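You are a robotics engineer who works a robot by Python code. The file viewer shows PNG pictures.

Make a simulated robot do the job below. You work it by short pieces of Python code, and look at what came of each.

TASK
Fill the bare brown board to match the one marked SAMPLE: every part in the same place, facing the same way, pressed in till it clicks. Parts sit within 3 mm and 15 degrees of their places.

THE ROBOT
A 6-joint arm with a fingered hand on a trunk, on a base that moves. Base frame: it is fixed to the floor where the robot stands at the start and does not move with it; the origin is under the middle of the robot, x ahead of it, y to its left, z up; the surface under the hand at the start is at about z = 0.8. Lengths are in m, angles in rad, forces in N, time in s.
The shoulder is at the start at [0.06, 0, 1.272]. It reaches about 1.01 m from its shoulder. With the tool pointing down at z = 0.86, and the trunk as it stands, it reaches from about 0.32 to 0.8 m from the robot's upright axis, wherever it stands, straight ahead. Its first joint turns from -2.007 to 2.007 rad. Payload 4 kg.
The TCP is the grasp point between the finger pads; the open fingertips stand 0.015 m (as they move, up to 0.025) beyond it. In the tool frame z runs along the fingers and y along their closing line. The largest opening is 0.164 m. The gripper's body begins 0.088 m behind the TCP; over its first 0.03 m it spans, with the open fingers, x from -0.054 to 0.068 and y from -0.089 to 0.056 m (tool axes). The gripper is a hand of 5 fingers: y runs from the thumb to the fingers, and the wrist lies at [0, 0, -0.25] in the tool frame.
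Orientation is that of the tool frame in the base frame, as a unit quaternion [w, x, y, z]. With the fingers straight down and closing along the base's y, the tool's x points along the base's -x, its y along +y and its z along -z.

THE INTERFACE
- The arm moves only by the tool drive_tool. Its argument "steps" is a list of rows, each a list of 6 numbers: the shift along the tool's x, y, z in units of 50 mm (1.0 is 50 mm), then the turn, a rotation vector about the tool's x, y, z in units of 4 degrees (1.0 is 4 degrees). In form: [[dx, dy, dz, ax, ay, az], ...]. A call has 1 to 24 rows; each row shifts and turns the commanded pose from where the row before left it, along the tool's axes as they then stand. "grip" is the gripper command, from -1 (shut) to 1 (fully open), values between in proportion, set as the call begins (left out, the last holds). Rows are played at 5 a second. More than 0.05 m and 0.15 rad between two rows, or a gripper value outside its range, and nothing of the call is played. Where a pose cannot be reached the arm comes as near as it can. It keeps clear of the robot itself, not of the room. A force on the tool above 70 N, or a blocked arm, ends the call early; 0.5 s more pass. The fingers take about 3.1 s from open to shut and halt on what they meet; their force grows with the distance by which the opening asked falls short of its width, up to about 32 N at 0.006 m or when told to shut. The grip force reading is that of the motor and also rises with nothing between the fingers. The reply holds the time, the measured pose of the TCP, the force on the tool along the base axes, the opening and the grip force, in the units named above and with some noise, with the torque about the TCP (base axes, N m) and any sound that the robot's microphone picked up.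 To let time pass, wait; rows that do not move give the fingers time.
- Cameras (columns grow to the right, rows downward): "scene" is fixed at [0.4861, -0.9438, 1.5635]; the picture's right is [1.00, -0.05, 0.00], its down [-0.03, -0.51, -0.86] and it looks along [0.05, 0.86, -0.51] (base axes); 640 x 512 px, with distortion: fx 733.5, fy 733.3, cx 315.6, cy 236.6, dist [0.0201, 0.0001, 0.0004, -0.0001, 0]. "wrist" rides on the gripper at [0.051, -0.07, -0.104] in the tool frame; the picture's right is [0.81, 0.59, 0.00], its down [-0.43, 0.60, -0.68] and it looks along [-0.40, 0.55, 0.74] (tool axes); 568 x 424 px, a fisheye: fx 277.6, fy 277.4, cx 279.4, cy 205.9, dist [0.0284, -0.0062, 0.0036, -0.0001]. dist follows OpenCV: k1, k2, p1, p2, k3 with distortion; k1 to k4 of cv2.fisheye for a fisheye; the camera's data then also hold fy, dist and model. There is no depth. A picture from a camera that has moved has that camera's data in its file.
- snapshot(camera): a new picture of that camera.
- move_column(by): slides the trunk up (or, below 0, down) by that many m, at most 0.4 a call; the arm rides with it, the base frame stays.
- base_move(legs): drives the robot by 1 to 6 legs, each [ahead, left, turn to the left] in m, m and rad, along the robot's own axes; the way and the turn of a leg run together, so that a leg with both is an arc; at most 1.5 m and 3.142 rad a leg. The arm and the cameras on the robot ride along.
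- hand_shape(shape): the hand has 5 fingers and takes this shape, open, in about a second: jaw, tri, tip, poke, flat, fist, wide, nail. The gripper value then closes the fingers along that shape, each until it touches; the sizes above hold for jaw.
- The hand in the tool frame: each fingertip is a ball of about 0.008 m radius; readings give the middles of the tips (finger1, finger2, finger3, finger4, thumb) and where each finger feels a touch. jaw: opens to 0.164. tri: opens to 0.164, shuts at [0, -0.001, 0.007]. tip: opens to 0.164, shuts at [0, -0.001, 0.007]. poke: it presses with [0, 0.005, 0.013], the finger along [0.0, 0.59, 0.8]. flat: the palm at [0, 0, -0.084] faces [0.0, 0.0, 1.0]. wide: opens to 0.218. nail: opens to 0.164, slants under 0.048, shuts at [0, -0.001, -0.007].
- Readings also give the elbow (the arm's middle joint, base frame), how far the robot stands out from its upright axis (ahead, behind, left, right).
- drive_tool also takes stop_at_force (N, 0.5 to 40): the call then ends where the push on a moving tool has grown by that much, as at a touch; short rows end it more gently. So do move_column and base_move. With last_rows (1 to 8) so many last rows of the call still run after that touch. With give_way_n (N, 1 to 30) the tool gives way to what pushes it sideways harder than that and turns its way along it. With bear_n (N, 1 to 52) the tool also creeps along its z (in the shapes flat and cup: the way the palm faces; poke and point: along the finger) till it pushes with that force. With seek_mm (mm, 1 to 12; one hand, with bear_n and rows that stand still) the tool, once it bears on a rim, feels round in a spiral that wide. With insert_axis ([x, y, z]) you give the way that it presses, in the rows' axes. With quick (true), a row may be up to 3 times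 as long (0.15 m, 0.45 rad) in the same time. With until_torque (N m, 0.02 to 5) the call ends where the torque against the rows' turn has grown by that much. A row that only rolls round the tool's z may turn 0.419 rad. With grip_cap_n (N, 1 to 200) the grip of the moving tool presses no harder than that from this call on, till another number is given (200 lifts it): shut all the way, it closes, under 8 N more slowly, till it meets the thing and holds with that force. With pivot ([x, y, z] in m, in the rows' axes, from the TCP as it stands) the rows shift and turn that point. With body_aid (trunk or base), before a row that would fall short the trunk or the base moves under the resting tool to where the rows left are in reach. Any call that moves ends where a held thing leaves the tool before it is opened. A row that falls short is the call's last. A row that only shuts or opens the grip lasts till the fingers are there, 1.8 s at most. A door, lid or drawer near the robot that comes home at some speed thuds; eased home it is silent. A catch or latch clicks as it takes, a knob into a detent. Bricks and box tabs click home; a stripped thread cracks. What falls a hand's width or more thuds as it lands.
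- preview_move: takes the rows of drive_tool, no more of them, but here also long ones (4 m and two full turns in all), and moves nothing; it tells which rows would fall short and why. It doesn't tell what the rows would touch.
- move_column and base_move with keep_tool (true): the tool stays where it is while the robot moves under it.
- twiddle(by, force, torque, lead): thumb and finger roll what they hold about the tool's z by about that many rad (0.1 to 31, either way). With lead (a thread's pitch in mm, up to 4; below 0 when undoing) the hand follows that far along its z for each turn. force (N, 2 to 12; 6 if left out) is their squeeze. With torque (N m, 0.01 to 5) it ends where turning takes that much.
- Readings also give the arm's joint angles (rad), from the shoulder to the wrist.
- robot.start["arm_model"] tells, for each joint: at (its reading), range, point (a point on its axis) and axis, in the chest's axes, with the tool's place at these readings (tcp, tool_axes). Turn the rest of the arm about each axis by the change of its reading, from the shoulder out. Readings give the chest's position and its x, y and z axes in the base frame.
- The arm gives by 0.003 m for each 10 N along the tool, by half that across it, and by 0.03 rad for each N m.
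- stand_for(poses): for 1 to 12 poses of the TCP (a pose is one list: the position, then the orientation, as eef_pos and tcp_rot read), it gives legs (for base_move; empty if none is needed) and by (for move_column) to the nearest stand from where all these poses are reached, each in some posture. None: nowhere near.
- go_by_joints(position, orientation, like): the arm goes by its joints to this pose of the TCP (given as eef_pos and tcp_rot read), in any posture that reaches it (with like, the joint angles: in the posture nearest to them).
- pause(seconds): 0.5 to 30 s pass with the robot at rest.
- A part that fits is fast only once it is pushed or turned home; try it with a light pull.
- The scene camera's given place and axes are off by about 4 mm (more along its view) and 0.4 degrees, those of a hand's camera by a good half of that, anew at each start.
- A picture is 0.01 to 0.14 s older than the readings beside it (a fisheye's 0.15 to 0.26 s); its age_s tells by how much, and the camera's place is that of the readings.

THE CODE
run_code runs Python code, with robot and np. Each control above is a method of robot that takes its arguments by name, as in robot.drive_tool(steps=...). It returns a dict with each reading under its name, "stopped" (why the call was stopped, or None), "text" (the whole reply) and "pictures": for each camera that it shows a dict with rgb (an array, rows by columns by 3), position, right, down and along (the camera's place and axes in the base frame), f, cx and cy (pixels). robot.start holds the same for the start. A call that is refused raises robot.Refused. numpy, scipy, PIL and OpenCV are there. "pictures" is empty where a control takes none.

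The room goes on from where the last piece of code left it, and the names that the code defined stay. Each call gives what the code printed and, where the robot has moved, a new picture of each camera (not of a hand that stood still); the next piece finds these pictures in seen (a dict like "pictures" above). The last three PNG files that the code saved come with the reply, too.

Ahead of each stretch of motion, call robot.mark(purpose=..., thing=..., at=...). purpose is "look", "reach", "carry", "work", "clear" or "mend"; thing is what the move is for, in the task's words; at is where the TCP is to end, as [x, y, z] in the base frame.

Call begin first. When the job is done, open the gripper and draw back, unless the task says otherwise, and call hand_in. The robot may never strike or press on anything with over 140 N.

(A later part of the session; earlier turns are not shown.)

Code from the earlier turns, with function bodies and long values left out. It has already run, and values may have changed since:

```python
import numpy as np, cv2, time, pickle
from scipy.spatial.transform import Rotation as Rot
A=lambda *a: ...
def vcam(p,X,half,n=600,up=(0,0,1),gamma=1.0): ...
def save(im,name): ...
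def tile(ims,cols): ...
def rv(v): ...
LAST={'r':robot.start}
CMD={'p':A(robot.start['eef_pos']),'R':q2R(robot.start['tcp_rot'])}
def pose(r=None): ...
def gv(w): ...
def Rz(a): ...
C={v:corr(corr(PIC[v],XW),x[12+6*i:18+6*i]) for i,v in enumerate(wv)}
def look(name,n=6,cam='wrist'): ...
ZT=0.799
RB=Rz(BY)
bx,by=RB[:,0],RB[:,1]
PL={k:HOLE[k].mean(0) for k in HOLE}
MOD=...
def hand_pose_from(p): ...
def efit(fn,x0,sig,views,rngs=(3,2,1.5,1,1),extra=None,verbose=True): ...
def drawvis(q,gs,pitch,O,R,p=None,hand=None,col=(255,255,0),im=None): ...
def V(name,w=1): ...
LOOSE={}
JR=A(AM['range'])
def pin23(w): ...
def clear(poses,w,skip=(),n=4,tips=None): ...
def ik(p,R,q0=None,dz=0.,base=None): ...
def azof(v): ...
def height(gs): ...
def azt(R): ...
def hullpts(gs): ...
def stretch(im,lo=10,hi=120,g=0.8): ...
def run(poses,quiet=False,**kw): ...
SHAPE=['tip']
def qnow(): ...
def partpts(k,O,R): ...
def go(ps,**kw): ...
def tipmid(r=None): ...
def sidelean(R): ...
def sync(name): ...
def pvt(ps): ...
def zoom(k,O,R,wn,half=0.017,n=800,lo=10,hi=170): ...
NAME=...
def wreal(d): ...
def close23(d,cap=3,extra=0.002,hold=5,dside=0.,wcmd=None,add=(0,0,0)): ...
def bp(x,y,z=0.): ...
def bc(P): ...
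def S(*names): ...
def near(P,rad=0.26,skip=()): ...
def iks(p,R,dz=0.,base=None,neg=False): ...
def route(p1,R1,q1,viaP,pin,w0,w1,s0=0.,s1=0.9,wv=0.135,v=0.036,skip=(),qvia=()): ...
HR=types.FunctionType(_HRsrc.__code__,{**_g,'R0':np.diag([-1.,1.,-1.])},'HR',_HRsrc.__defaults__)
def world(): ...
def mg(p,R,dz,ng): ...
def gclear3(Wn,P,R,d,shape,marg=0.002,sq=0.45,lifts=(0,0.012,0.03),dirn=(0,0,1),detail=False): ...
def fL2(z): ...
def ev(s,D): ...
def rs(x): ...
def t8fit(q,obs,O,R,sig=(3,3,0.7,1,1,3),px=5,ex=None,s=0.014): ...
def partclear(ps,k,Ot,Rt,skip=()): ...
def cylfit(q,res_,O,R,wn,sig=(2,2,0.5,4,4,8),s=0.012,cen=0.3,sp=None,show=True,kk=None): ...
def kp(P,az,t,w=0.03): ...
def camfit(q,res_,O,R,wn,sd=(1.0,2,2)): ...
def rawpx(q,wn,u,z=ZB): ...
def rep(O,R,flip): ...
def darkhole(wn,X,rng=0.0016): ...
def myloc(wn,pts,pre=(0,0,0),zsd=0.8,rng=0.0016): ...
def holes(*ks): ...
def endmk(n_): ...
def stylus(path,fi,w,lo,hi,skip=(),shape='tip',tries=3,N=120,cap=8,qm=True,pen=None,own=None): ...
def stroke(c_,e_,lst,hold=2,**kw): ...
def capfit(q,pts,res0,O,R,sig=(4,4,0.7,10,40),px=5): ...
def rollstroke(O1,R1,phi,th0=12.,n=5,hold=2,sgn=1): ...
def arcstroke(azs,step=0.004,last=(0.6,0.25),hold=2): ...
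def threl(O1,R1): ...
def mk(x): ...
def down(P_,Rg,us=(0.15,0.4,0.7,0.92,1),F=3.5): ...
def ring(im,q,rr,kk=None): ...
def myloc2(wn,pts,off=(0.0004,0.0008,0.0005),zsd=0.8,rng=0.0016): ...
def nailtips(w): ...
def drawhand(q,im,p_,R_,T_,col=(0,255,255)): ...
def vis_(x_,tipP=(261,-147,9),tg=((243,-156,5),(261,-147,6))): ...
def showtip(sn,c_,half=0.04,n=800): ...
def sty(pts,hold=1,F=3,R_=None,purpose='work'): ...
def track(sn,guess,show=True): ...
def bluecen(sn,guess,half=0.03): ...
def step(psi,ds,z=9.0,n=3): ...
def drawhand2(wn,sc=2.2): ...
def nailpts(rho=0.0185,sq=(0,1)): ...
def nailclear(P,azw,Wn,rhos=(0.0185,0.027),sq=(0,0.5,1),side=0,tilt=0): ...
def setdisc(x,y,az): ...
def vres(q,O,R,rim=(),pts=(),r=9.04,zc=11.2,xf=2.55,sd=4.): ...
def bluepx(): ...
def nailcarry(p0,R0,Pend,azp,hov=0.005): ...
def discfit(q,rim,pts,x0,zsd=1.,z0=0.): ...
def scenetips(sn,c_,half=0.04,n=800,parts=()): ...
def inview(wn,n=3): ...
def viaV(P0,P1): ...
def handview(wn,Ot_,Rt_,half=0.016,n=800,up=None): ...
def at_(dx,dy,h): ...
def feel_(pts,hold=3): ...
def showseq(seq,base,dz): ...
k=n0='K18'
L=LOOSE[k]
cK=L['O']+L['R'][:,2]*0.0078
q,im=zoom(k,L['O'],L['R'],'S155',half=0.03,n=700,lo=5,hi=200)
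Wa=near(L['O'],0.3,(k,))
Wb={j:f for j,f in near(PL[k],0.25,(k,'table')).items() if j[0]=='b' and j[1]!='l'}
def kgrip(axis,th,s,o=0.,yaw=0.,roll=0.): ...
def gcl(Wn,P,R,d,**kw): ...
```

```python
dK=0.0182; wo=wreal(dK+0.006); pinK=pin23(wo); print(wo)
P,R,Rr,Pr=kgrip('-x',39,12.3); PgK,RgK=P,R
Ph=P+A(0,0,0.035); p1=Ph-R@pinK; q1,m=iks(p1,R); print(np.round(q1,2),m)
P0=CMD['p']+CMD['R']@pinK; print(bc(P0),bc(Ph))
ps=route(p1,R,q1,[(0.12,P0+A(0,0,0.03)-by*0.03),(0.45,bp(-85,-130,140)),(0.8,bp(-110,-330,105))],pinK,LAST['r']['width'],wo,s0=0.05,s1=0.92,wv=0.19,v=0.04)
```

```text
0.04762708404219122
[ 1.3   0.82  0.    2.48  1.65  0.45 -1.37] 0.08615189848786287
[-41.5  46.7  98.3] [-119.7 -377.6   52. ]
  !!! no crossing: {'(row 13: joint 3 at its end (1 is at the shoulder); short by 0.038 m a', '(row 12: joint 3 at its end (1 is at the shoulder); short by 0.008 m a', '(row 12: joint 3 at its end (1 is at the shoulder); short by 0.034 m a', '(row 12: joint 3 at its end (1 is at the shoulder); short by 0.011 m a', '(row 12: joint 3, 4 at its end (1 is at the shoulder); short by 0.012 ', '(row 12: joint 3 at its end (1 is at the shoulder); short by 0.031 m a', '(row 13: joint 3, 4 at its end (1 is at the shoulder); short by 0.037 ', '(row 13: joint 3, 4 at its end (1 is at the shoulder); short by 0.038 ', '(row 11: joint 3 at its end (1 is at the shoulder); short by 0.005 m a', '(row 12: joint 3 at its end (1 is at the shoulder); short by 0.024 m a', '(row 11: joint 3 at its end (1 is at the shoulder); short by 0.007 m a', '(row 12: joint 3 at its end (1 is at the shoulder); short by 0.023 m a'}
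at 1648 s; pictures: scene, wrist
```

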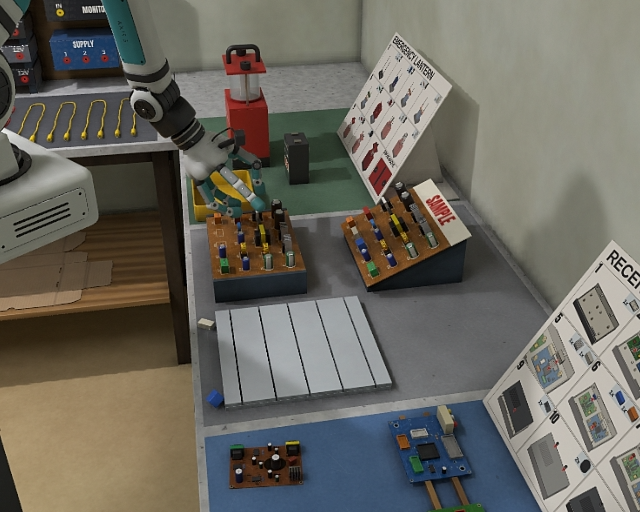

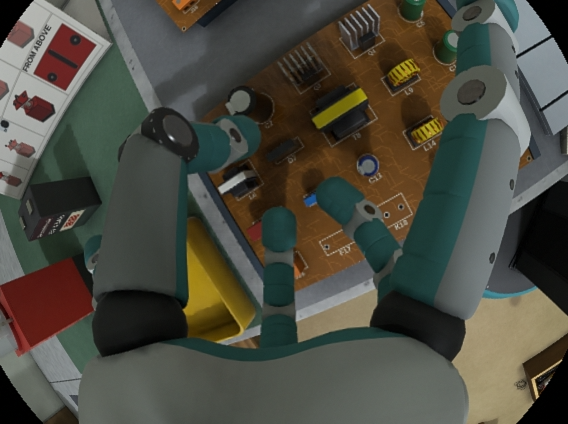

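```python
ps=route(p1,R,q1,[(0.12,P0+A(0,0,0.03)-by*0.03),(0.42,bp(-10,-130,135)),(0.75,bp(-50,-315,90))],pinK,LAST['r']['width'],wo,s0=0.05,s1=0.92,wv=0.19,v=0.04)
if ps:
    qq=qnow()
    for p_,R_ in ps:
        qq=ik(p_,R_,qq)[0]; print(np.round(qq,2),np.round(bc(p_+R_@pinK)),np.round(azt(R_)),round(sidelean(R_)))
```

```text
crossing band 0.0 2.0 5
19 rows every row is in reach [(17.8, 'K18', 'f3.n', 17), (31.6, 'plate', 'f3.n', 17), (36.3, 'bV12', 'f3.n', 0), (36.5, 'table', 'f3.n', 18)]
[-0.37  0.76  0.    2.08  1.6  -0.58  2.53] [-42.  39. 110.] [-177.   36.] 3
[-0.34  0.71  0.    2.12  1.6  -0.54  2.38] [-42.  27. 124.] [-170.   34.] 6
[-0.3   0.67  0.    2.15  1.6  -0.48  2.16] [-41.  12. 129.] [-160.   30.] 11
[-0.25  0.64  0.    2.18  1.6  -0.41  1.93] [-36.  -9. 131.] [-150.   26.] 14
[-0.17  0.62  0.    2.21  1.59 -0.35  1.69] [-28. -35. 133.] [-139.   21.] 16
[-0.08  0.6   0.    2.24  1.59 -0.28  1.44] [-18. -65. 134.] [-129.   16.] 17
[ 0.    0.57  0.    2.27  1.57 -0.21  1.21] [-11. -96. 134.] [-118.   12.] 17
[ 0.09  0.55  0.    2.31  1.55 -0.14  0.99] [ -10. -126.  135.] [-108.    9.] 16
[ 0.18  0.53  0.    2.35  1.48 -0.08  0.81] [ -14. -156.  133.] [-98.   7.] 14
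[ 0.29  0.53  0.    2.39  0.81 -0.01  1.22] [ -19. -190.  128.] [-89.   6.] 12
[0.4  0.54 0.   2.42 1.79 0.06 0.  ] [ -26. -224.  119.] [-81.   6.] 10
[ 0.53  0.56  0.    2.44  1.69  0.12 -0.14] [ -33. -257.  110.] [-74.   7.] 9
[ 0.66  0.59  0.    2.45  1.66  0.18 -0.35] [ -41. -287.  100.] [-68.   8.] 10
[ 0.79  0.62  0.    2.45  1.65  0.25 -0.58] [ -49. -311.   91.] [-62.  10.] 11
[ 0.91  0.66  0.    2.46  1.65  0.31 -0.81] [ -58. -330.   83.] [-56.  11.] 14
[ 1.03  0.7   0.    2.46  1.65  0.37 -1.05] [ -71. -347.   75.] [-50.  12.] 18
[ 1.16  0.75  0.    2.47  1.65  0.43 -1.29] [ -87. -361.   67.] [-45.  12.] 22
[ 1.26  0.8   0.    2.48  1.65  0.45 -1.37] [-108. -373.   57.] [-48.  13.] 23
[ 1.3   0.82  0.    2.48  1.65  0.45 -1.37] [-120. -378.   52.] [-51.  15.] 22
at 1648 s; pictures: scene, wrist
```

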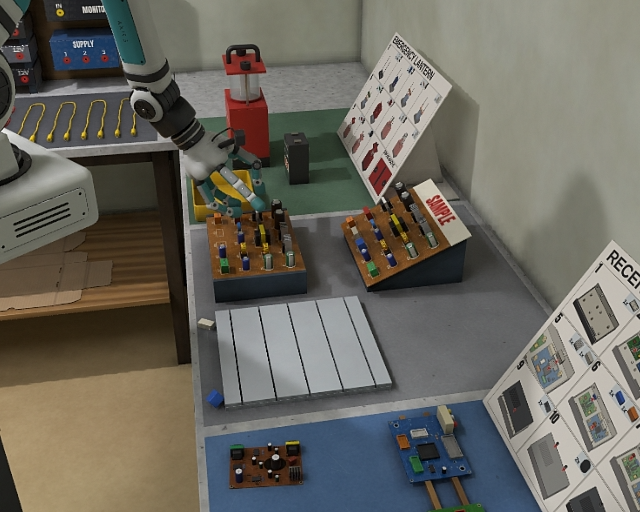

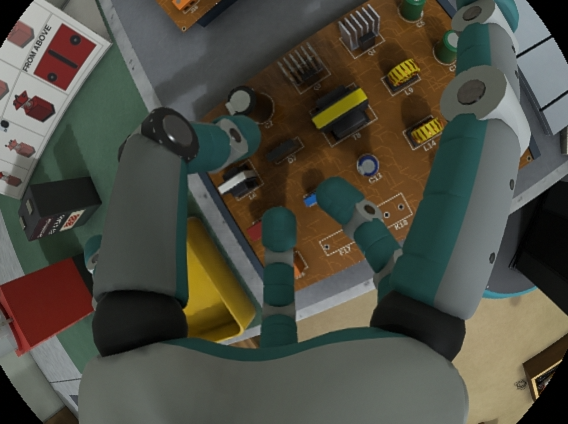

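```python
robot.mark(purpose='reach',thing=NAME[k],at=list(PgK-RgK@pinK))
r=go(ps+[ps[-1]]*2,grip=gv(wo)); print(np.round(qnow(),2))
look('W320'); look('S156',6,'scene')
print(np.round((hand_pose_from(C['W320'])[0]-CMD['p'])*1e3,1),np.round((pose()[0]-CMD['p'])*1e3,1))
q,im=zoom(k,L['O'],L['R'],'W320',half=0.03,n=700,lo=5,hi=200)
save(np.concatenate([q['rgb'],im],1),'a.png')
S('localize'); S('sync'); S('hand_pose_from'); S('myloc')
```

```text
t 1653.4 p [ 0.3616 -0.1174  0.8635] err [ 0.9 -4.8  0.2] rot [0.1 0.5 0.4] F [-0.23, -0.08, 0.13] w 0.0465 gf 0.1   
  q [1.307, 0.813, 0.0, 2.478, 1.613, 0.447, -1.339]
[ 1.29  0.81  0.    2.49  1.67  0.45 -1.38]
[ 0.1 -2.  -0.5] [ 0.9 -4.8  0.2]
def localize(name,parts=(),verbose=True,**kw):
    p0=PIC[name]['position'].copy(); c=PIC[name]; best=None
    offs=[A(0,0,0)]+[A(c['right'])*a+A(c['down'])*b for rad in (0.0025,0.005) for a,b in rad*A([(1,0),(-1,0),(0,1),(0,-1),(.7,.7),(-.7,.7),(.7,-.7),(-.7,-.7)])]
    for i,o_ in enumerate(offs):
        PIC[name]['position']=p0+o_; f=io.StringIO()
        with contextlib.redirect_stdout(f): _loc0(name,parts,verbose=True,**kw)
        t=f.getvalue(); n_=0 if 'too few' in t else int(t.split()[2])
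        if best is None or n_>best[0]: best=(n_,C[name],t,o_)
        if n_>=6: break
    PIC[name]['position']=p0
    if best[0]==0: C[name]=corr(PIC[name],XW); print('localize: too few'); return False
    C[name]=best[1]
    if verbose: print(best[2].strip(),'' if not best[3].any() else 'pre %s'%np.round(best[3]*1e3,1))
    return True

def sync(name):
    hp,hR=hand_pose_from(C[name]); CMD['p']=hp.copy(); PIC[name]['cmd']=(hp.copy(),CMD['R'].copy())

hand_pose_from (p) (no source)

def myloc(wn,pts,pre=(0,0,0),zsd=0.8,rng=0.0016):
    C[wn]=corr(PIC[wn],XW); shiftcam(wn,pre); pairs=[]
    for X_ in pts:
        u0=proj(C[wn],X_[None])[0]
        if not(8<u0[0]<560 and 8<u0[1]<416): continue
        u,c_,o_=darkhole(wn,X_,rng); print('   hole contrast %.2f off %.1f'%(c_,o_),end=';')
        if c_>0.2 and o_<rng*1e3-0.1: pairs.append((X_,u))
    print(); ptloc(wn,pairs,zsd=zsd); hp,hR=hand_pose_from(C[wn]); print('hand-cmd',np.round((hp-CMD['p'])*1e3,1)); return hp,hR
at 1653 s; pictures: scene, wrist, a.png
```

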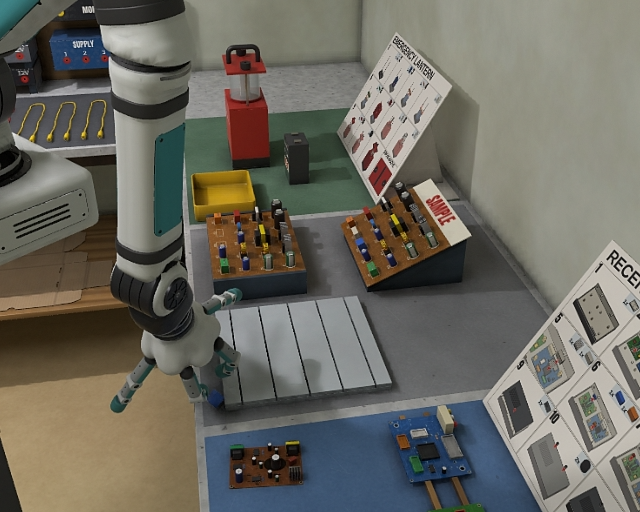

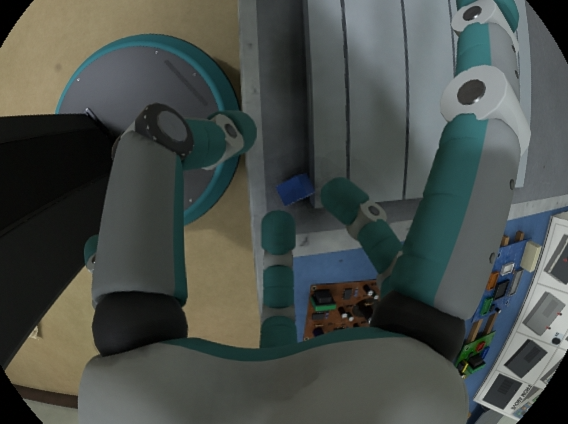

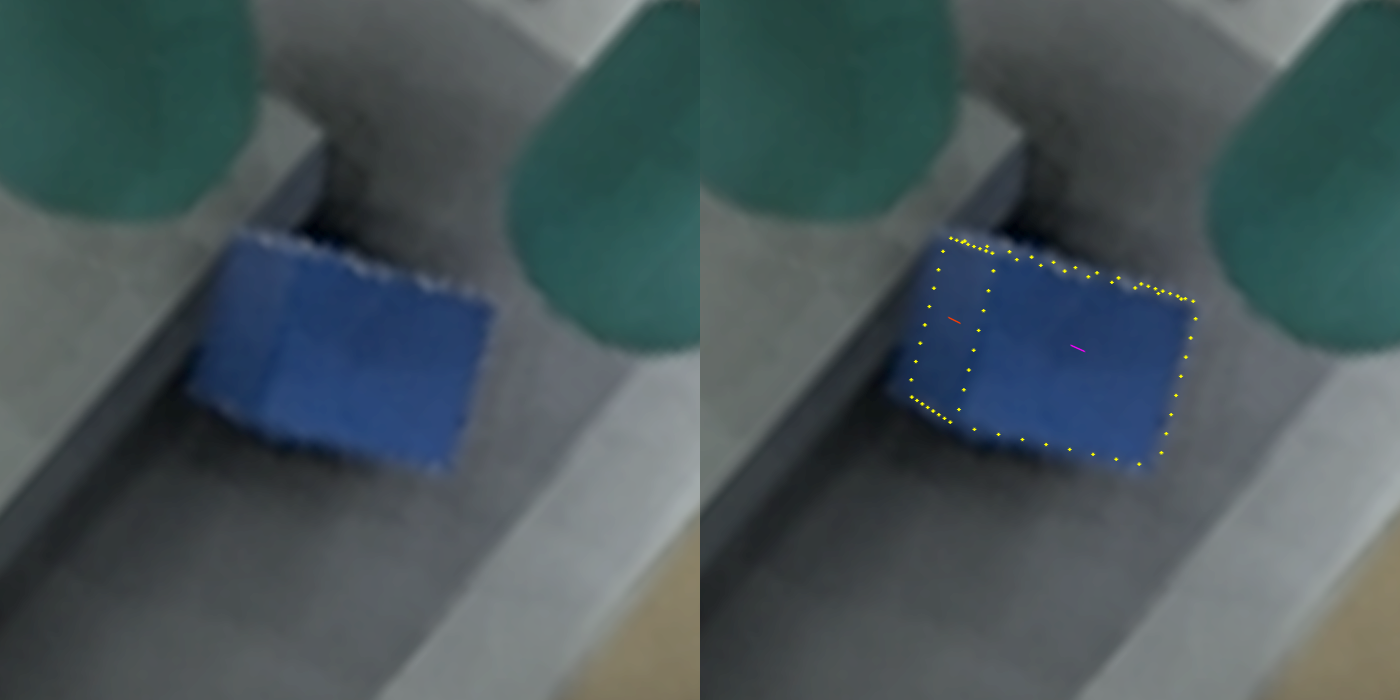

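```python
look('W320',10); print(np.round((hand_pose_from(C['W320'])[0]-CMD['p'])*1e3,1),np.round((pose()[0]-CMD['p'])*1e3,1))
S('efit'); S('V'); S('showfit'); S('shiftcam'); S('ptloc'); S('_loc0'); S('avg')
q,im=scenetips('S156',PgK+A(0,0,0.015),0.05,800,parts=[(k,L['O'],L['R'])]); save(im,'a.png')
```

```text
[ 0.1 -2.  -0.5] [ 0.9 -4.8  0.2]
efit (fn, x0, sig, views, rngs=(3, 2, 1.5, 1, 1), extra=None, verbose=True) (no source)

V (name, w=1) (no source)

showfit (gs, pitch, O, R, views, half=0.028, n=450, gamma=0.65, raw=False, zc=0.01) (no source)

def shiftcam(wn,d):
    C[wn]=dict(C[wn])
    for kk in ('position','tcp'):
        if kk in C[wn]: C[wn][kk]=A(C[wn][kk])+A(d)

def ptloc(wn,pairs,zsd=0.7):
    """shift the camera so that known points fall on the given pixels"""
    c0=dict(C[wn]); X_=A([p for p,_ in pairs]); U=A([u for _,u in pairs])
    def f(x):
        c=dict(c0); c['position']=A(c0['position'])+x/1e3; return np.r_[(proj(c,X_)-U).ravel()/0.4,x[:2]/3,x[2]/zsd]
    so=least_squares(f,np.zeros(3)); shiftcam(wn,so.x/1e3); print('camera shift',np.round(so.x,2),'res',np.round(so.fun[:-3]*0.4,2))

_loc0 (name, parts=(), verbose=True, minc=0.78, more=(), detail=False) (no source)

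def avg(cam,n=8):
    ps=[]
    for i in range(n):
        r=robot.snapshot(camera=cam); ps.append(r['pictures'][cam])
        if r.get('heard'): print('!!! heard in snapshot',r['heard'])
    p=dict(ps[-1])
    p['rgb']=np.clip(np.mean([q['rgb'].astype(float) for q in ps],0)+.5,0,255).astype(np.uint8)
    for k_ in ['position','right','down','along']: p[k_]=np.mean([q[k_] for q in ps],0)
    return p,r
at 1653 s; pictures: a.png
```

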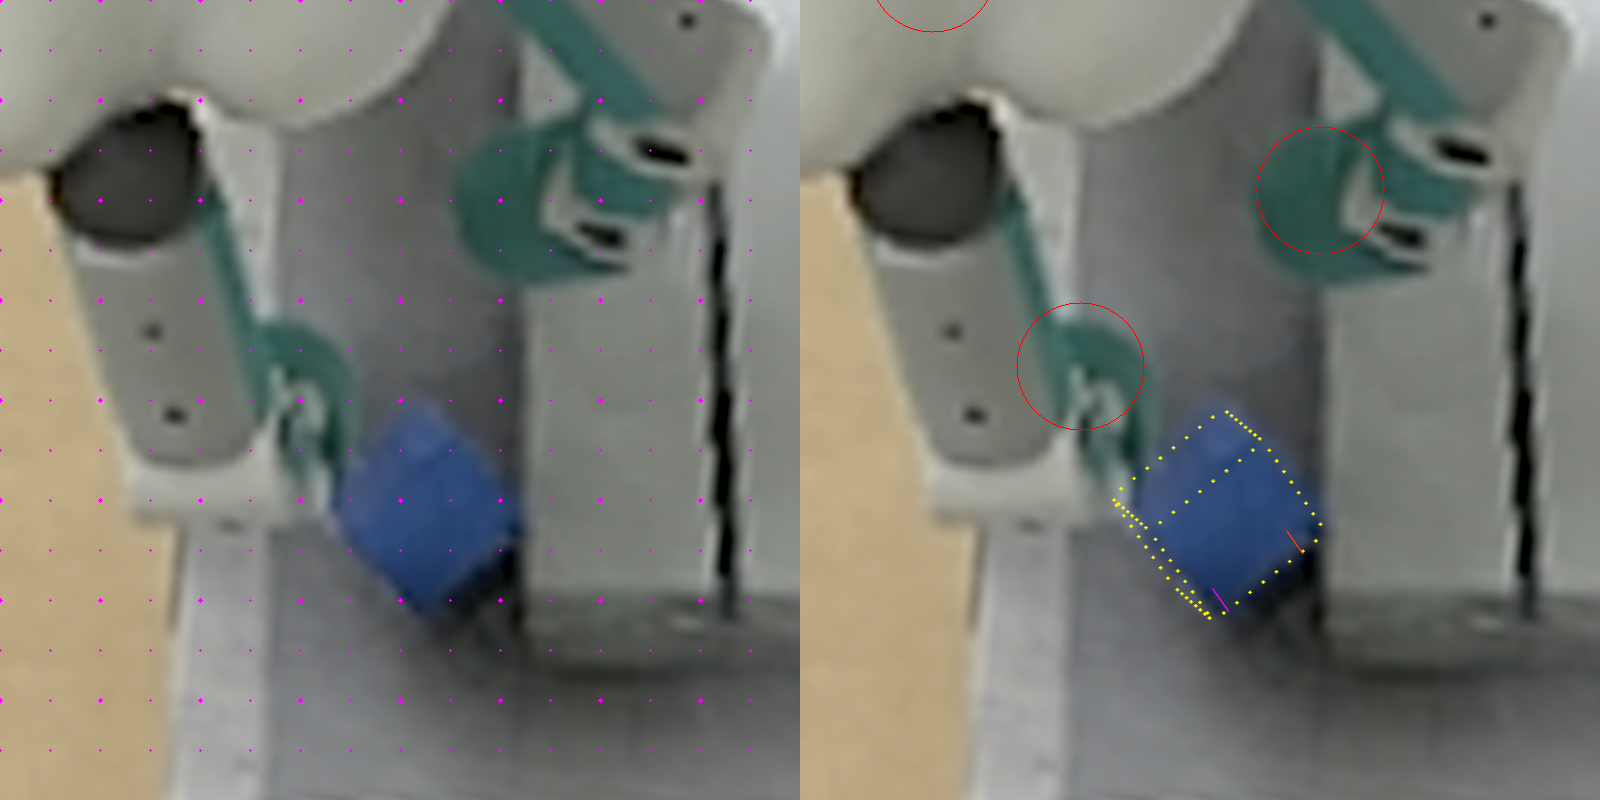

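```python
sync('W320')
g0=MOD[k]['g'][0]; c0=L['O']+L['R'][:,2]*0.0078; R00=L['R'].copy()
def fn(x):
    Rr=rv(np.radians(x[3:6]))@R00; a,b,h=g0[2]+x[6]/2,g0[4]+x[7]/2,g0[6]+x[8]
    return [('b',-a,a,-b,b,0,h)],c0+A(x[:3])/1e3-Rr[:,2]*h/2e3,Rr
vs=[V('W320'),V('S155')]
x=efit(fn,np.zeros(9),(3,3,3,6,6,6,1,1,1),vs,rngs=(3,2,1.5,1,1),verbose=True); print(np.round(x,2))
gs,O2,R2=fn(x); print(gs,bc(O2),np.round(RB.T@R2,2))
ims=[]
for wn in ('W320','S155'):
    q=vcam(C[wn],c0,0.022,600); q['rgb']=stretch(q['rgb'],5,190,0.75); ims+= [q['rgb'],drawvis(q,gs,MOD[k]['pitch'],O2,R2)]
save(tile(ims,2),'a.png')
H=hullpts(gs)@R2.T+O2; print('lowest',(H[:,2].min()-ZT)*1e3,'plate',world()['plate'](np.r_[H,partpts(k,O2,R2)]).min()*1e3,[np.round(bc(O2+R2@A(0,s_*0.006,-0.004)),1) for s_ in (-1,1)])
```

```text
fit [ 0.17  0.72  0.11  4.51 -3.66  1.69  0.24  0.32 -0.24] sd [0.16 0.11 0.24 0.92 1.09 0.71 0.19 0.26 0.47] n [71, 73]
[ 0.17  0.72  0.11  4.51 -3.66  1.69  0.24  0.32 -0.24]
[('b', np.float64(-7.252299484682814), np.float64(7.252299484682814), np.float64(-9.261867180585934), np.float64(9.261867180585934), 0, np.float64(15.345934267286037))] [-112.7 -378.3    7.1] [[-0.36 -0.73 -0.58]
 [ 0.87 -0.49  0.09]
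 [-0.34 -0.47  0.81]]
lowest 0.23281771365546433 plate 0.1786929926039238 [array([-106. , -375.7,    6.7]), array([-114.8, -381.5,    1. ])]
at 1653 s; pictures: a.png
```

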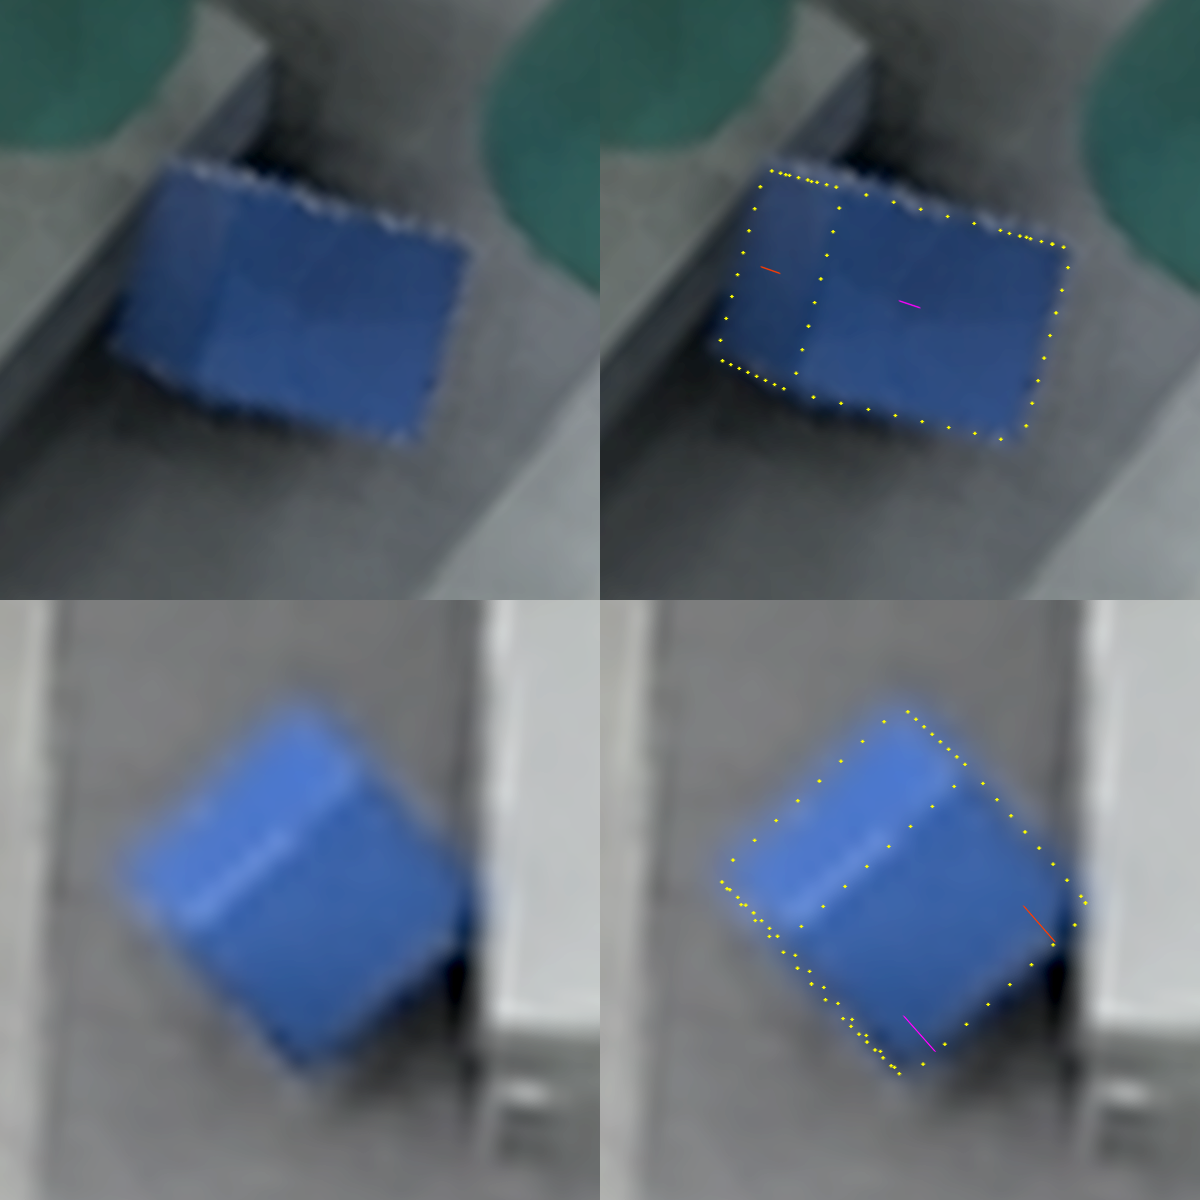

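```python
hh=gs[0][6]; MOD[k]['g']=[('b',-7.2,7.2,-9.2,9.2,0,15.5)]; L['O']=O2+R2[:,2]*(hh-15.5)/2e3; L['R']=R2; dK=0.0184
Wa=near(L['O'],0.3,(k,))
for th in (35,40):
 for roll in (0,-5):
  for s,o in ((11.5,0),(12.5,0),(12.,1.5)):
    P,R,Rr,Pr=kgrip('-x',th,s,o,0,roll); c1=gcl(Wa,P,R,dK,marg=0.0025,sq=0.3)[:3]
    p=P-R@pin23(wreal(dK)); q_,m_=iks(p,R); Ri=RB@Rr; Pi=PL[k]+RB@Pr; c2=gcl(Wb,Pi,Ri,dK,marg=0.002,sq=0.6)[:2]
    print(th,roll,s,o,np.round(azt(R)),round(sidelean(R)),c1[:2],np.round(q_[3:],2),'|',c2)
print(np.round(A(LAST['r']['fingertips'])*1e3,1))
```

```text
35 0 11.5 0 [-50.  12.] 28 [(-0.8, 'table', 'f3.n'), (1.7, 'plate', 'f2.n')] [ 2.43  1.89  0.55 -1.73] | [(3.1, 'board', 'f2.n'), (5.6, 'bC19', 'f2.1')]
35 0 12.5 0 [-50.  12.] 28 [(-0.0, 'table', 'f3.n'), (2.7, 'plate', 'f2.n')] [ 2.43  1.89  0.55 -1.73] | [(4.1, 'board', 'f2.n'), (5.6, 'bC19', 'f2.1')]
35 0 12.0 1.5 [-50.  12.] 28 [(0.1, 'table', 'f3.n'), (2.3, 'plate', 'f2.n')] [ 2.43  1.88  0.55 -1.73] | [(3.6, 'board', 'f2.n'), (6.9, 'bC19', 'f2.1')]
35 -5 11.5 0 [-48.  11.] 23 [(0.5, 'table', 'f3.n'), (1.0, 'plate', 'f2.n')] [ 2.44  1.92  0.48 -1.68] | [(2.1, 'board', 'f2.n'), (3.8, 'bC19', 'f2.1')]
35 -5 12.5 0 [-48.  11.] 23 [(1.3, 'table', 'f3.n'), (1.9, 'plate', 'f2.n')] [ 2.44  1.92  0.48 -1.68] | [(3.1, 'board', 'f2.n'), (3.8, 'bC19', 'f2.1')]
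35 -5 12.0 1.5 [-48.  11.] 23 [(1.3, 'plate', 'f2.n'), (1.4, 'table', 'f3.n')] [ 2.44  1.91  0.47 -1.67] | [(2.6, 'board', 'f2.n'), (4.9, 'bC19', 'f2.1')]
40 0 11.5 0 [-50.  17.] 28 [(-0.5, 'table', 'f3.n'), (2.0, 'plate', 'f2.n')] [ 2.38  1.61  0.54 -1.49] | [(3.4, 'board', 'f2.n'), (6.2, 'bC19', 'f2.1')]
40 0 12.5 0 [-50.  17.] 28 [(0.3, 'table', 'f3.n'), (3.0, 'plate', 'f2.n')] [ 2.38  1.61  0.54 -1.49] | [(4.4, 'board', 'f2.n'), (6.2, 'bC19', 'f2.1')]
40 0 12.0 1.5 [-50.  17.] 28 [(0.4, 'table', 'f3.n'), (2.5, 'plate', 'f2.n')] [ 2.37  1.61  0.54 -1.48] | [(3.9, 'board', 'f2.n'), (7.2, 'bC19', 'f2.0')]
40 -5 11.5 0 [-48.  16.] 23 [(0.8, 'table', 'f3.n'), (1.2, 'plate', 'f2.0s')] [ 2.38  1.61  0.46 -1.4 ] | [(2.3, 'board', 'f2.0'), (4.2, 'bC19', 'f2.1')]
40 -5 12.5 0 [-48.  16.] 23 [(1.6, 'table', 'f3.n'), (2.2, 'plate', 'f2.0s')] [ 2.38  1.61  0.46 -1.4 ] | [(3.3, 'board', 'f2.0'), (4.2, 'bC19', 'f2.1')]
40 -5 12.0 1.5 [-48.  16.] 23 [(1.7, 'plate', 'f2.n'), (1.7, 'table', 'f3.n')] [ 2.38  1.6   0.46 -1.4 ] | [(2.8, 'board', 'f2.0'), (5.4, 'bC19', 'f2.1')]
[[ 112.2  -37.2  -11.7]
 [  18.6   26.3    7. ]
 [ -18.3   25.1    7.2]
 [-112.7  -36.9  -11. ]
 [   0.5  -31.7    7.4]]
at 1653 s; pictures: none, as the robot has not moved
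```

```python
PgK,RgK,RrK,PrK=kgrip('-x',40,12.3,0.8,0,-4); pin=tipmid(); print(np.round(pin*1e3,1))
P0=CMD['p']+CMD['R']@pin; ax=L['R'][:,2]; ps=[]
dRv=Rot.from_matrix(RgK@CMD['R'].T).as_rotvec()
for u,Pq in ((0.5,0.5*P0+0.5*(PgK+ax*0.02+A(0,0,0.002))),(0.9,PgK+ax*0.019+A(0,0,0.001)),(1,PgK+ax*0.012),(1,PgK+ax*0.006),(1,PgK+ax*0.002),(1,PgK)):
    Ru=rv(dRv*u)@CMD['R']; ps.append((Pq-Ru@pin,Ru))
for pp in ps: print(clear([pp],LAST['r']['width'],n=3))
print(pvt(ps))
```

```text
[ 0.1 25.7  7.1]
[(14.9, 'K18', 'f3.n', 0), (28.1, 'table', 'f3.n', 0), (28.2, 'plate', 'f2.n', 0)]
[(9.7, 'K18', 'f2.n', 0), (18.1, 'table', 'f3.n', 0), (22.0, 'plate', 'f2.n', 0)]
[(4.1, 'K18', 'f2.0', 0), (11.4, 'table', 'f3.n', 0), (14.3, 'plate', 'f2.n', 0)]
[(1.2, 'K18', 'f2.0', 0), (6.5, 'table', 'f3.n', 0), (8.4, 'plate', 'f2.n', 0)]
[(1.0, 'K18', 'f2.0', 0), (3.3, 'table', 'f3.n', 0), (4.5, 'plate', 'f2.n', 0)]
[(1.0, 'K18', 'f2.0', 0), (1.6, 'table', 'f3.n', 0), (2.6, 'plate', 'f2.n', 0)]
every row is in reach
at 1653 s; pictures: scene, wrist
```

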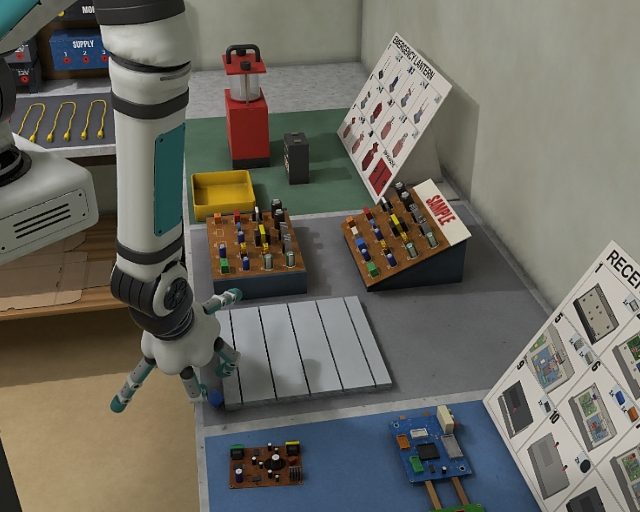

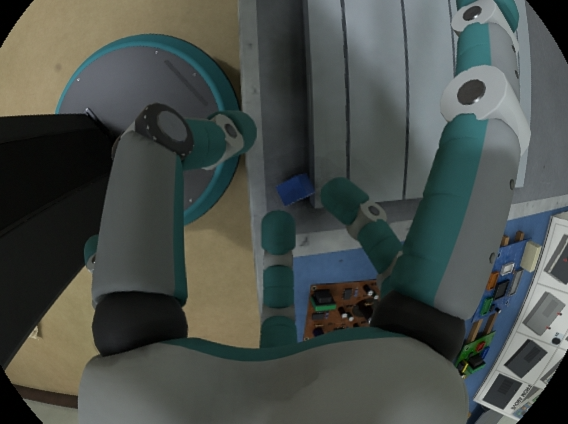

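```python
wo=wreal(dK+0.0085); pin=pin23(wo)+ (tipmid()-pin23(wreal(0.0182+0.006)))*0.5; print(wo,np.round(pin*1e3,1))
P0=CMD['p']+CMD['R']@pin; ps=[]
for u,Pq in ((0.5,0.5*P0+0.5*(PgK+ax*0.02+A(0,0,0.002))),(0.9,PgK+ax*0.019+A(0,0,0.001)),(1,PgK+ax*0.012),(1,PgK+ax*0.006),(1,PgK+ax*0.002),(1,PgK+A(0,0,0.0003))):
    Ru=rv(dRv*u)@CMD['R']; ps.append((Pq-Ru@pin,Ru))
print(clear(ps,wo,n=4))
robot.mark(purpose='reach',thing=NAME[k],at=list(ps[-1][0]))
r=run(ps+[ps[-1]]*2,grip=gv(wo),stop_at_force=3); print(r['stopped'],r.get('touch'),np.round(A(r['fingertips'])[[1,2,4]]*1e3,1).tolist())
look('W321'); look('S157',6,'scene'); print(np.round((hand_pose_from(C['W321'])[0]-CMD['p'])*1e3,1))
q,im=zoom(k,L['O'],L['R'],'W321',half=0.03,n=700,lo=5,hi=200)
save(np.concatenate([q['rgb'],im],1),'a.png')
q,im=scenetips('S157',PgK,0.04,700,parts=[(k,L['O'],L['R'])]); save(im,'b.png')
```

```text
0.05222048315753658 [ 0.1 27.6  7. ]
[(1.1, 'table', 'f3.n', 5), (2.1, 'plate', 'f2.n', 5), (2.7, 'K18', 'f2.0', 4), (116.4, 'F17', 'f1.0', 5)]
t 1655.8 p [ 0.3587 -0.1138  0.8292] err [ 0.  -0.4 -0.6] rot [-0.2  0.5  0.1] F [0.24, -0.11, 0.29] w 0.0511 gf 0.0   
None None [[19.9, 26.6, 6.7], [-20.1, 26.3, 6.9], [-0.2, -34.6, 7.1]]
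[ 0.1  0.1 -0.7]
at 1656 s; pictures: scene, wrist, a.png, b.png
```

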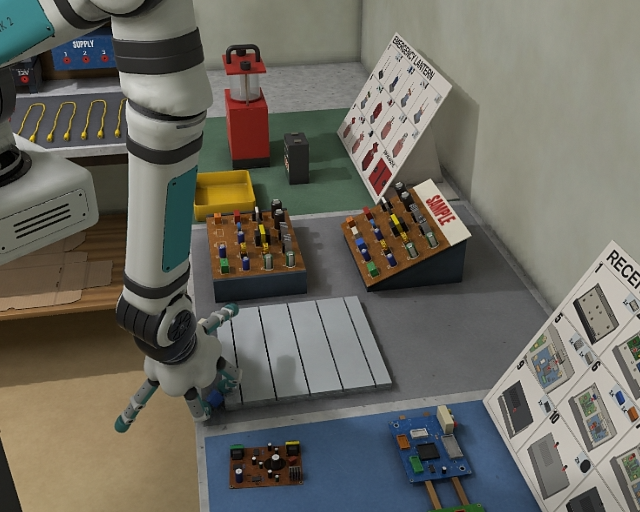

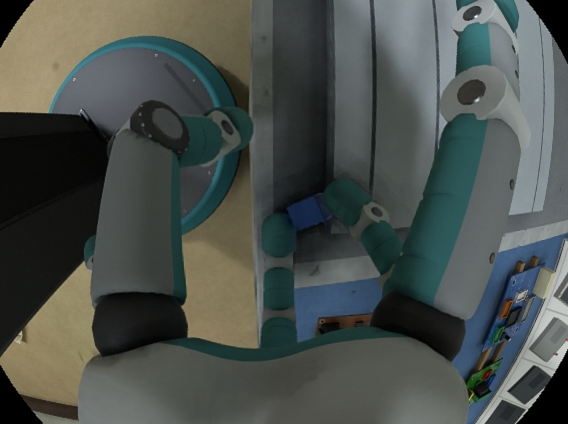

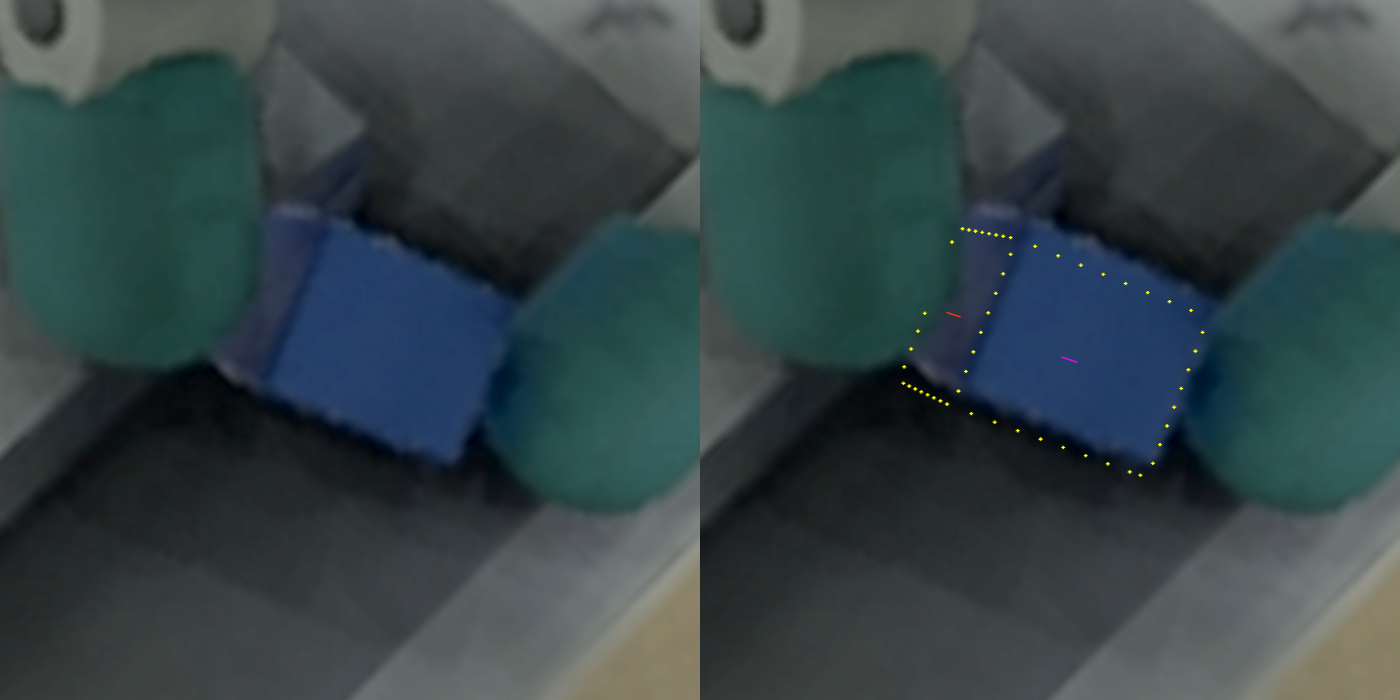

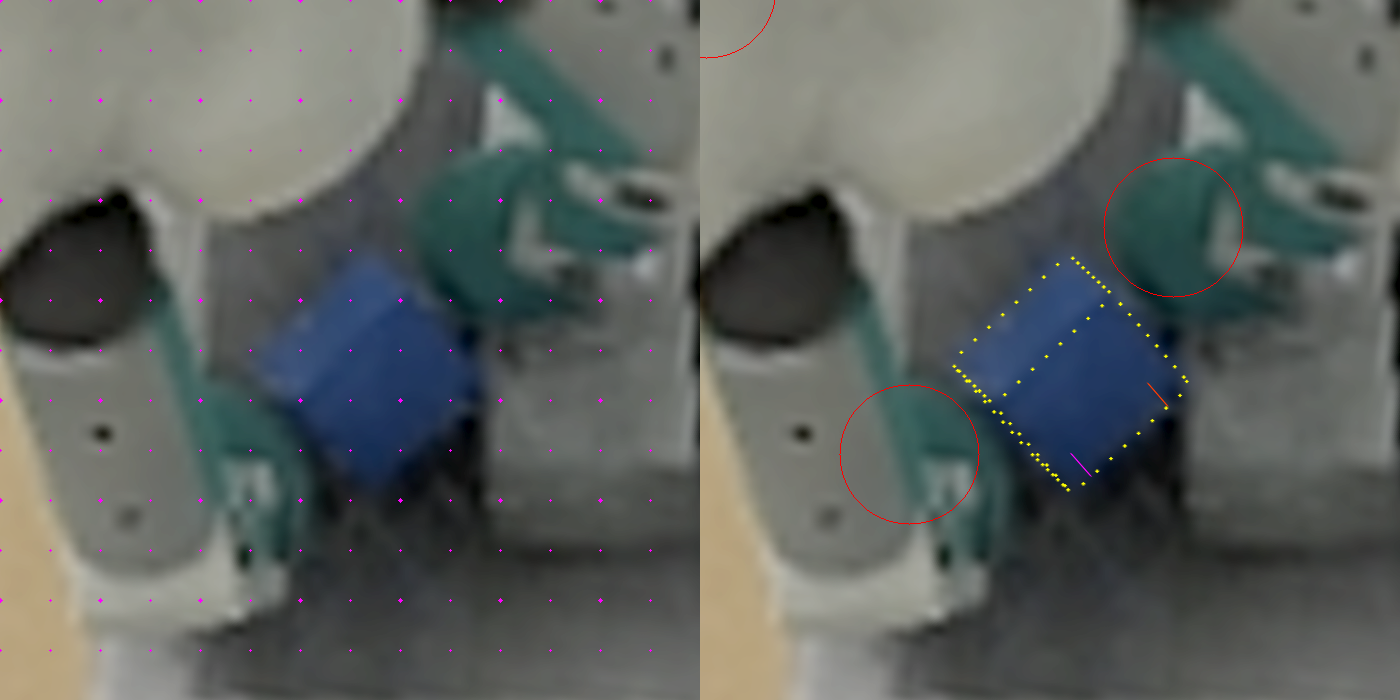

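```python
def fitbox(k,O,R,vs,sig=(3,3,3,6,6,6),rngs=(3,2,1.5,1,1),extra=None):
    gs=MOD[k]['g']; hh=height(gs); c0=O+R[:,2]*hh/2e3
    def fn(x):
        Rr=rv(np.radians(x[3:6]))@R; return gs,c0+A(x[:3])/1e3-Rr[:,2]*hh/2e3,Rr
    x=efit(fn,np.zeros(6),sig,vs,rngs=rngs,verbose=True,extra=(lambda x:extra(*fn(x)[1:])) if extra else None); return fn(x)[1:]
def showbox(k,O,R,names,half=0.022,n=500,lo=5,hi=190):
    ims=[]; c0=O+R[:,2]*height(MOD[k]['g'])/2e3
    for wn in names:
        q=vcam(C[wn],c0,half,n); q['rgb']=stretch(q['rgb'],lo,hi,0.75); ims+=[q['rgb'],drawvis(q,MOD[k]['g'],MOD[k]['pitch'],O,R)]
    save(tile(ims,2),'a.png')
O2,R2=fitbox(k,L['O'],L['R'],[V('W321'),V('S157')]); showbox(k,O2,R2,['W321','S157'])
hp,hR=hand_pose_from(C['W321']); Tt=hp+A(LAST['r']['fingertips'])[[1,2]]@hR.T
print('tips in part',np.round((Tt-O2)@R2*1e3,1).tolist())
```

```text
fit [-0.01 -1.28  1.37 -0.69 -1.9  -0.  ] sd [0.19 0.17 0.29 1.46 1.31 0.75] n [51, 73]
tips in part [[2.2, -19.7, 10.1], [0.8, 20.1, 13.4]]
at 1656 s; pictures: a.png
```

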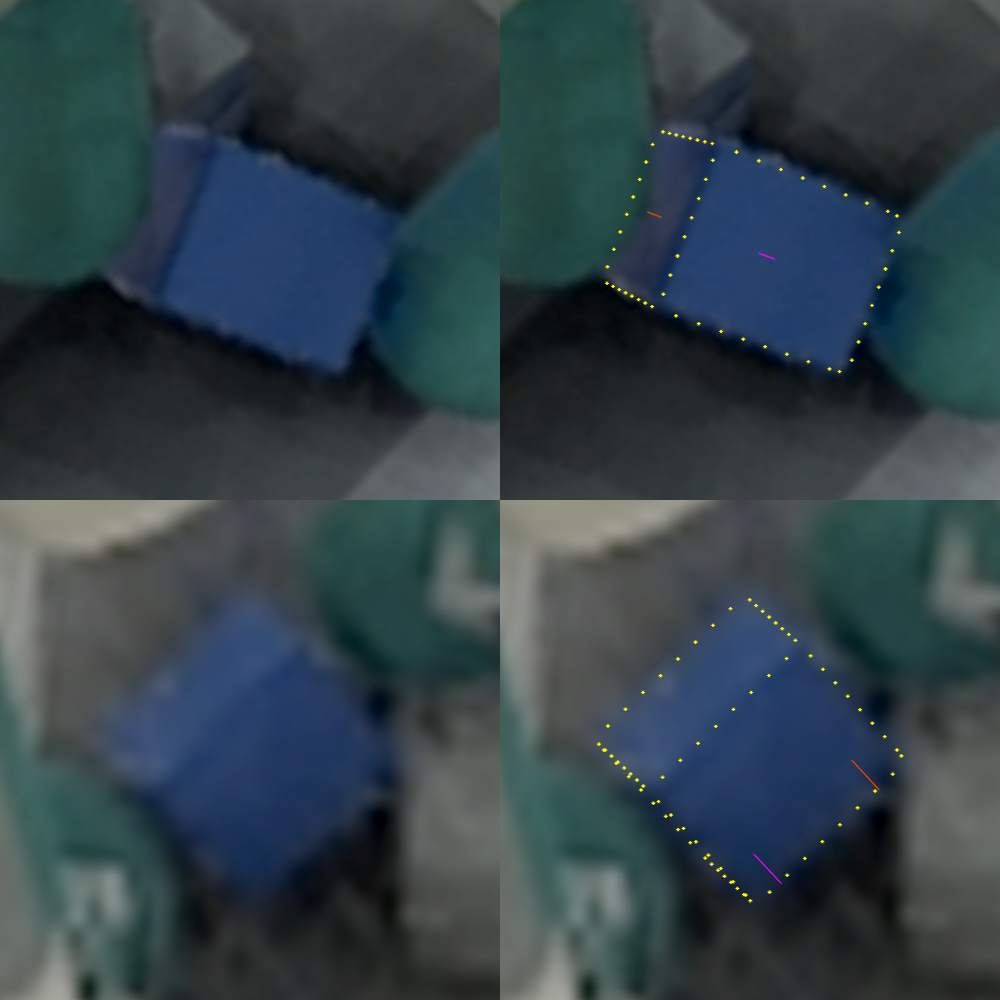

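```python
L.update(O=O2,R=R2)
r=close23(dK,cap=3,extra=0.003,add=-R2[:,0]*0.001+A(0,0,0.0003)); print(r.get('touch'))
look('W322'); look('S158',6,'scene'); print(np.round((hand_pose_from(C['W322'])[0]-CMD['p'])*1e3,1))
O2,R2=fitbox(k,L['O'],L['R'],[V('W322'),V('S158')]); showbox(k,O2,R2,['W322','S158'])
hp,hR=hand_pose_from(C['W322']); Tt=hp+A(LAST['r']['fingertips'])[[1,2]]@hR.T
print('tips in part',np.round((Tt-O2)@R2*1e3,1).tolist())
```

```text
t 1657.5 p [ 0.3651 -0.1203  0.8299] err [ 0.6 -1.4  1.3] rot [-0.2  0.5  0.1] F [0.0, 0.2, -0.8] w 0.0306 gf 2.9   {2: [9.9, 18.0, 6.4], 3: [-8.9, 17.5, 6.2]}
  tips [[16.1, 18.3, 6.8], [-15.8, 16.3, 5.9], [-0.1, -19.7, 4.5]]
[None, [0.0099, 0.018, 0.0064], [-0.0089, 0.0175, 0.0062], None, None]
[-0.3  0.1  0.5]
fit [-0.33  0.62  1.08 -2.1  -1.49 -0.6 ] sd [0.22 0.15 0.32 0.95 1.47 1.14] n [46, 69]
tips in part [[0.8, -15.8, 11.3], [0.5, 15.8, 16.0]]
at 1662 s; pictures: scene, wrist, a.png
```

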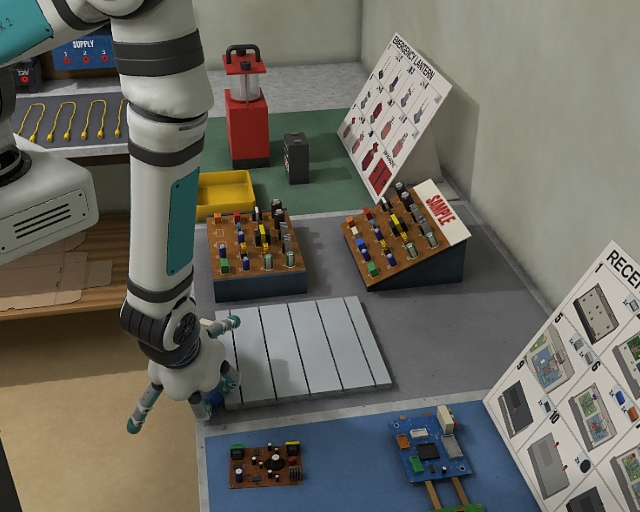

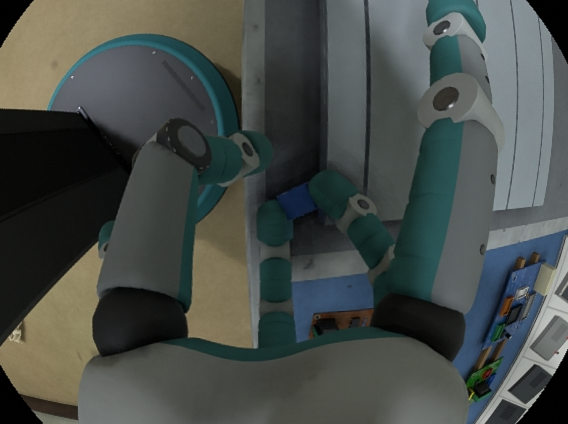

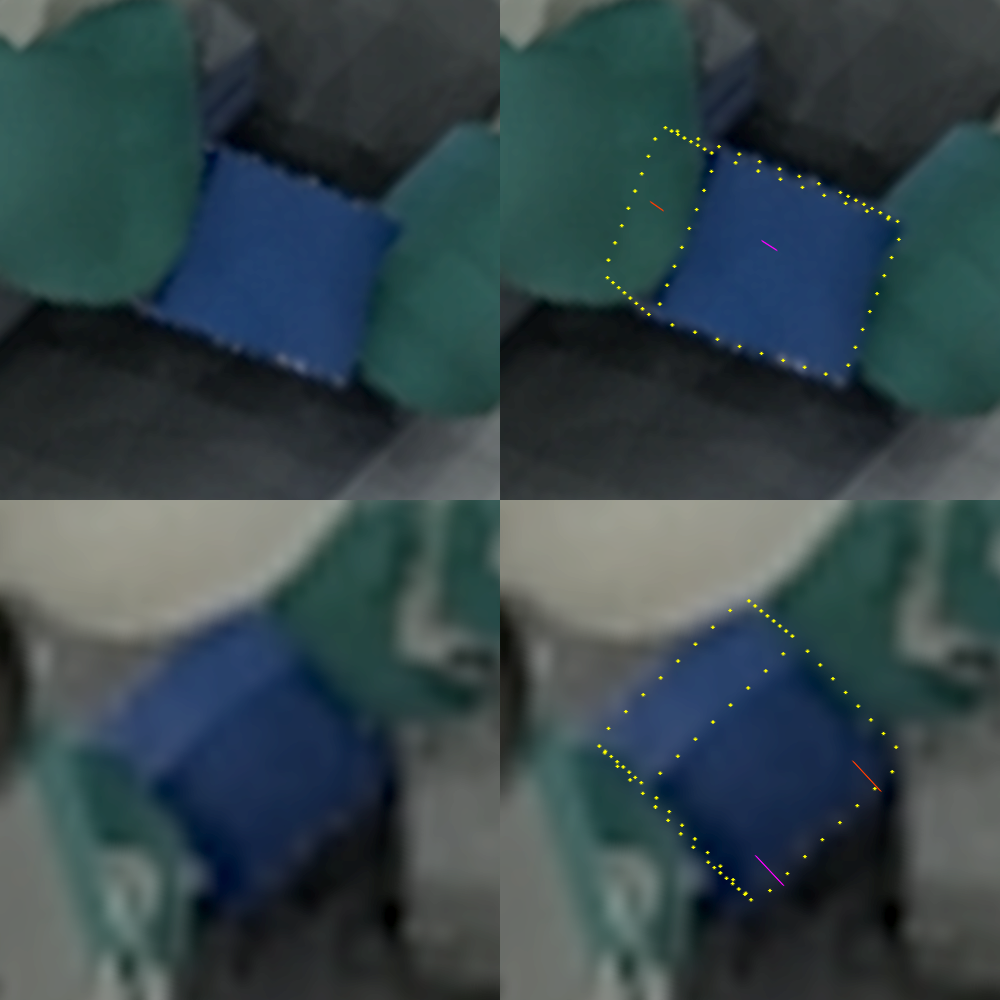

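```python
look('W323'); r=robot.snapshot(camera='wrist'); print(r['text'][:900])
O3,R3=fitbox(k,O2,R2,[V('W323')],sig=(1.5,1.5,1.5,5,5,5))
ims=[]
for wn in ('W322','W323'):
    q=vcam(C['W322'],O2+R2[:,2]*0.012,0.02,700); qq=vcam(C[wn],O2+R2[:,2]*0.012,0.02,700); ims.append(stretch(qq['rgb'],5,150,0.75))
save(tile(ims,2),'a.png')
print(R3.T@CMD['R'])
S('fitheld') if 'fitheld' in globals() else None
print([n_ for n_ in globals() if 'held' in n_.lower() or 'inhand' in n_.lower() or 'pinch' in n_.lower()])
```

```text
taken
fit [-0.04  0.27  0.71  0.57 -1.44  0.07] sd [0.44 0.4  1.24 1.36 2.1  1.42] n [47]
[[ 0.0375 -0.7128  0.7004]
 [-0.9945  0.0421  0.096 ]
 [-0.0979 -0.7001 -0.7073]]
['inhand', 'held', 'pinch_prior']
at 1666 s; pictures: a.png
```

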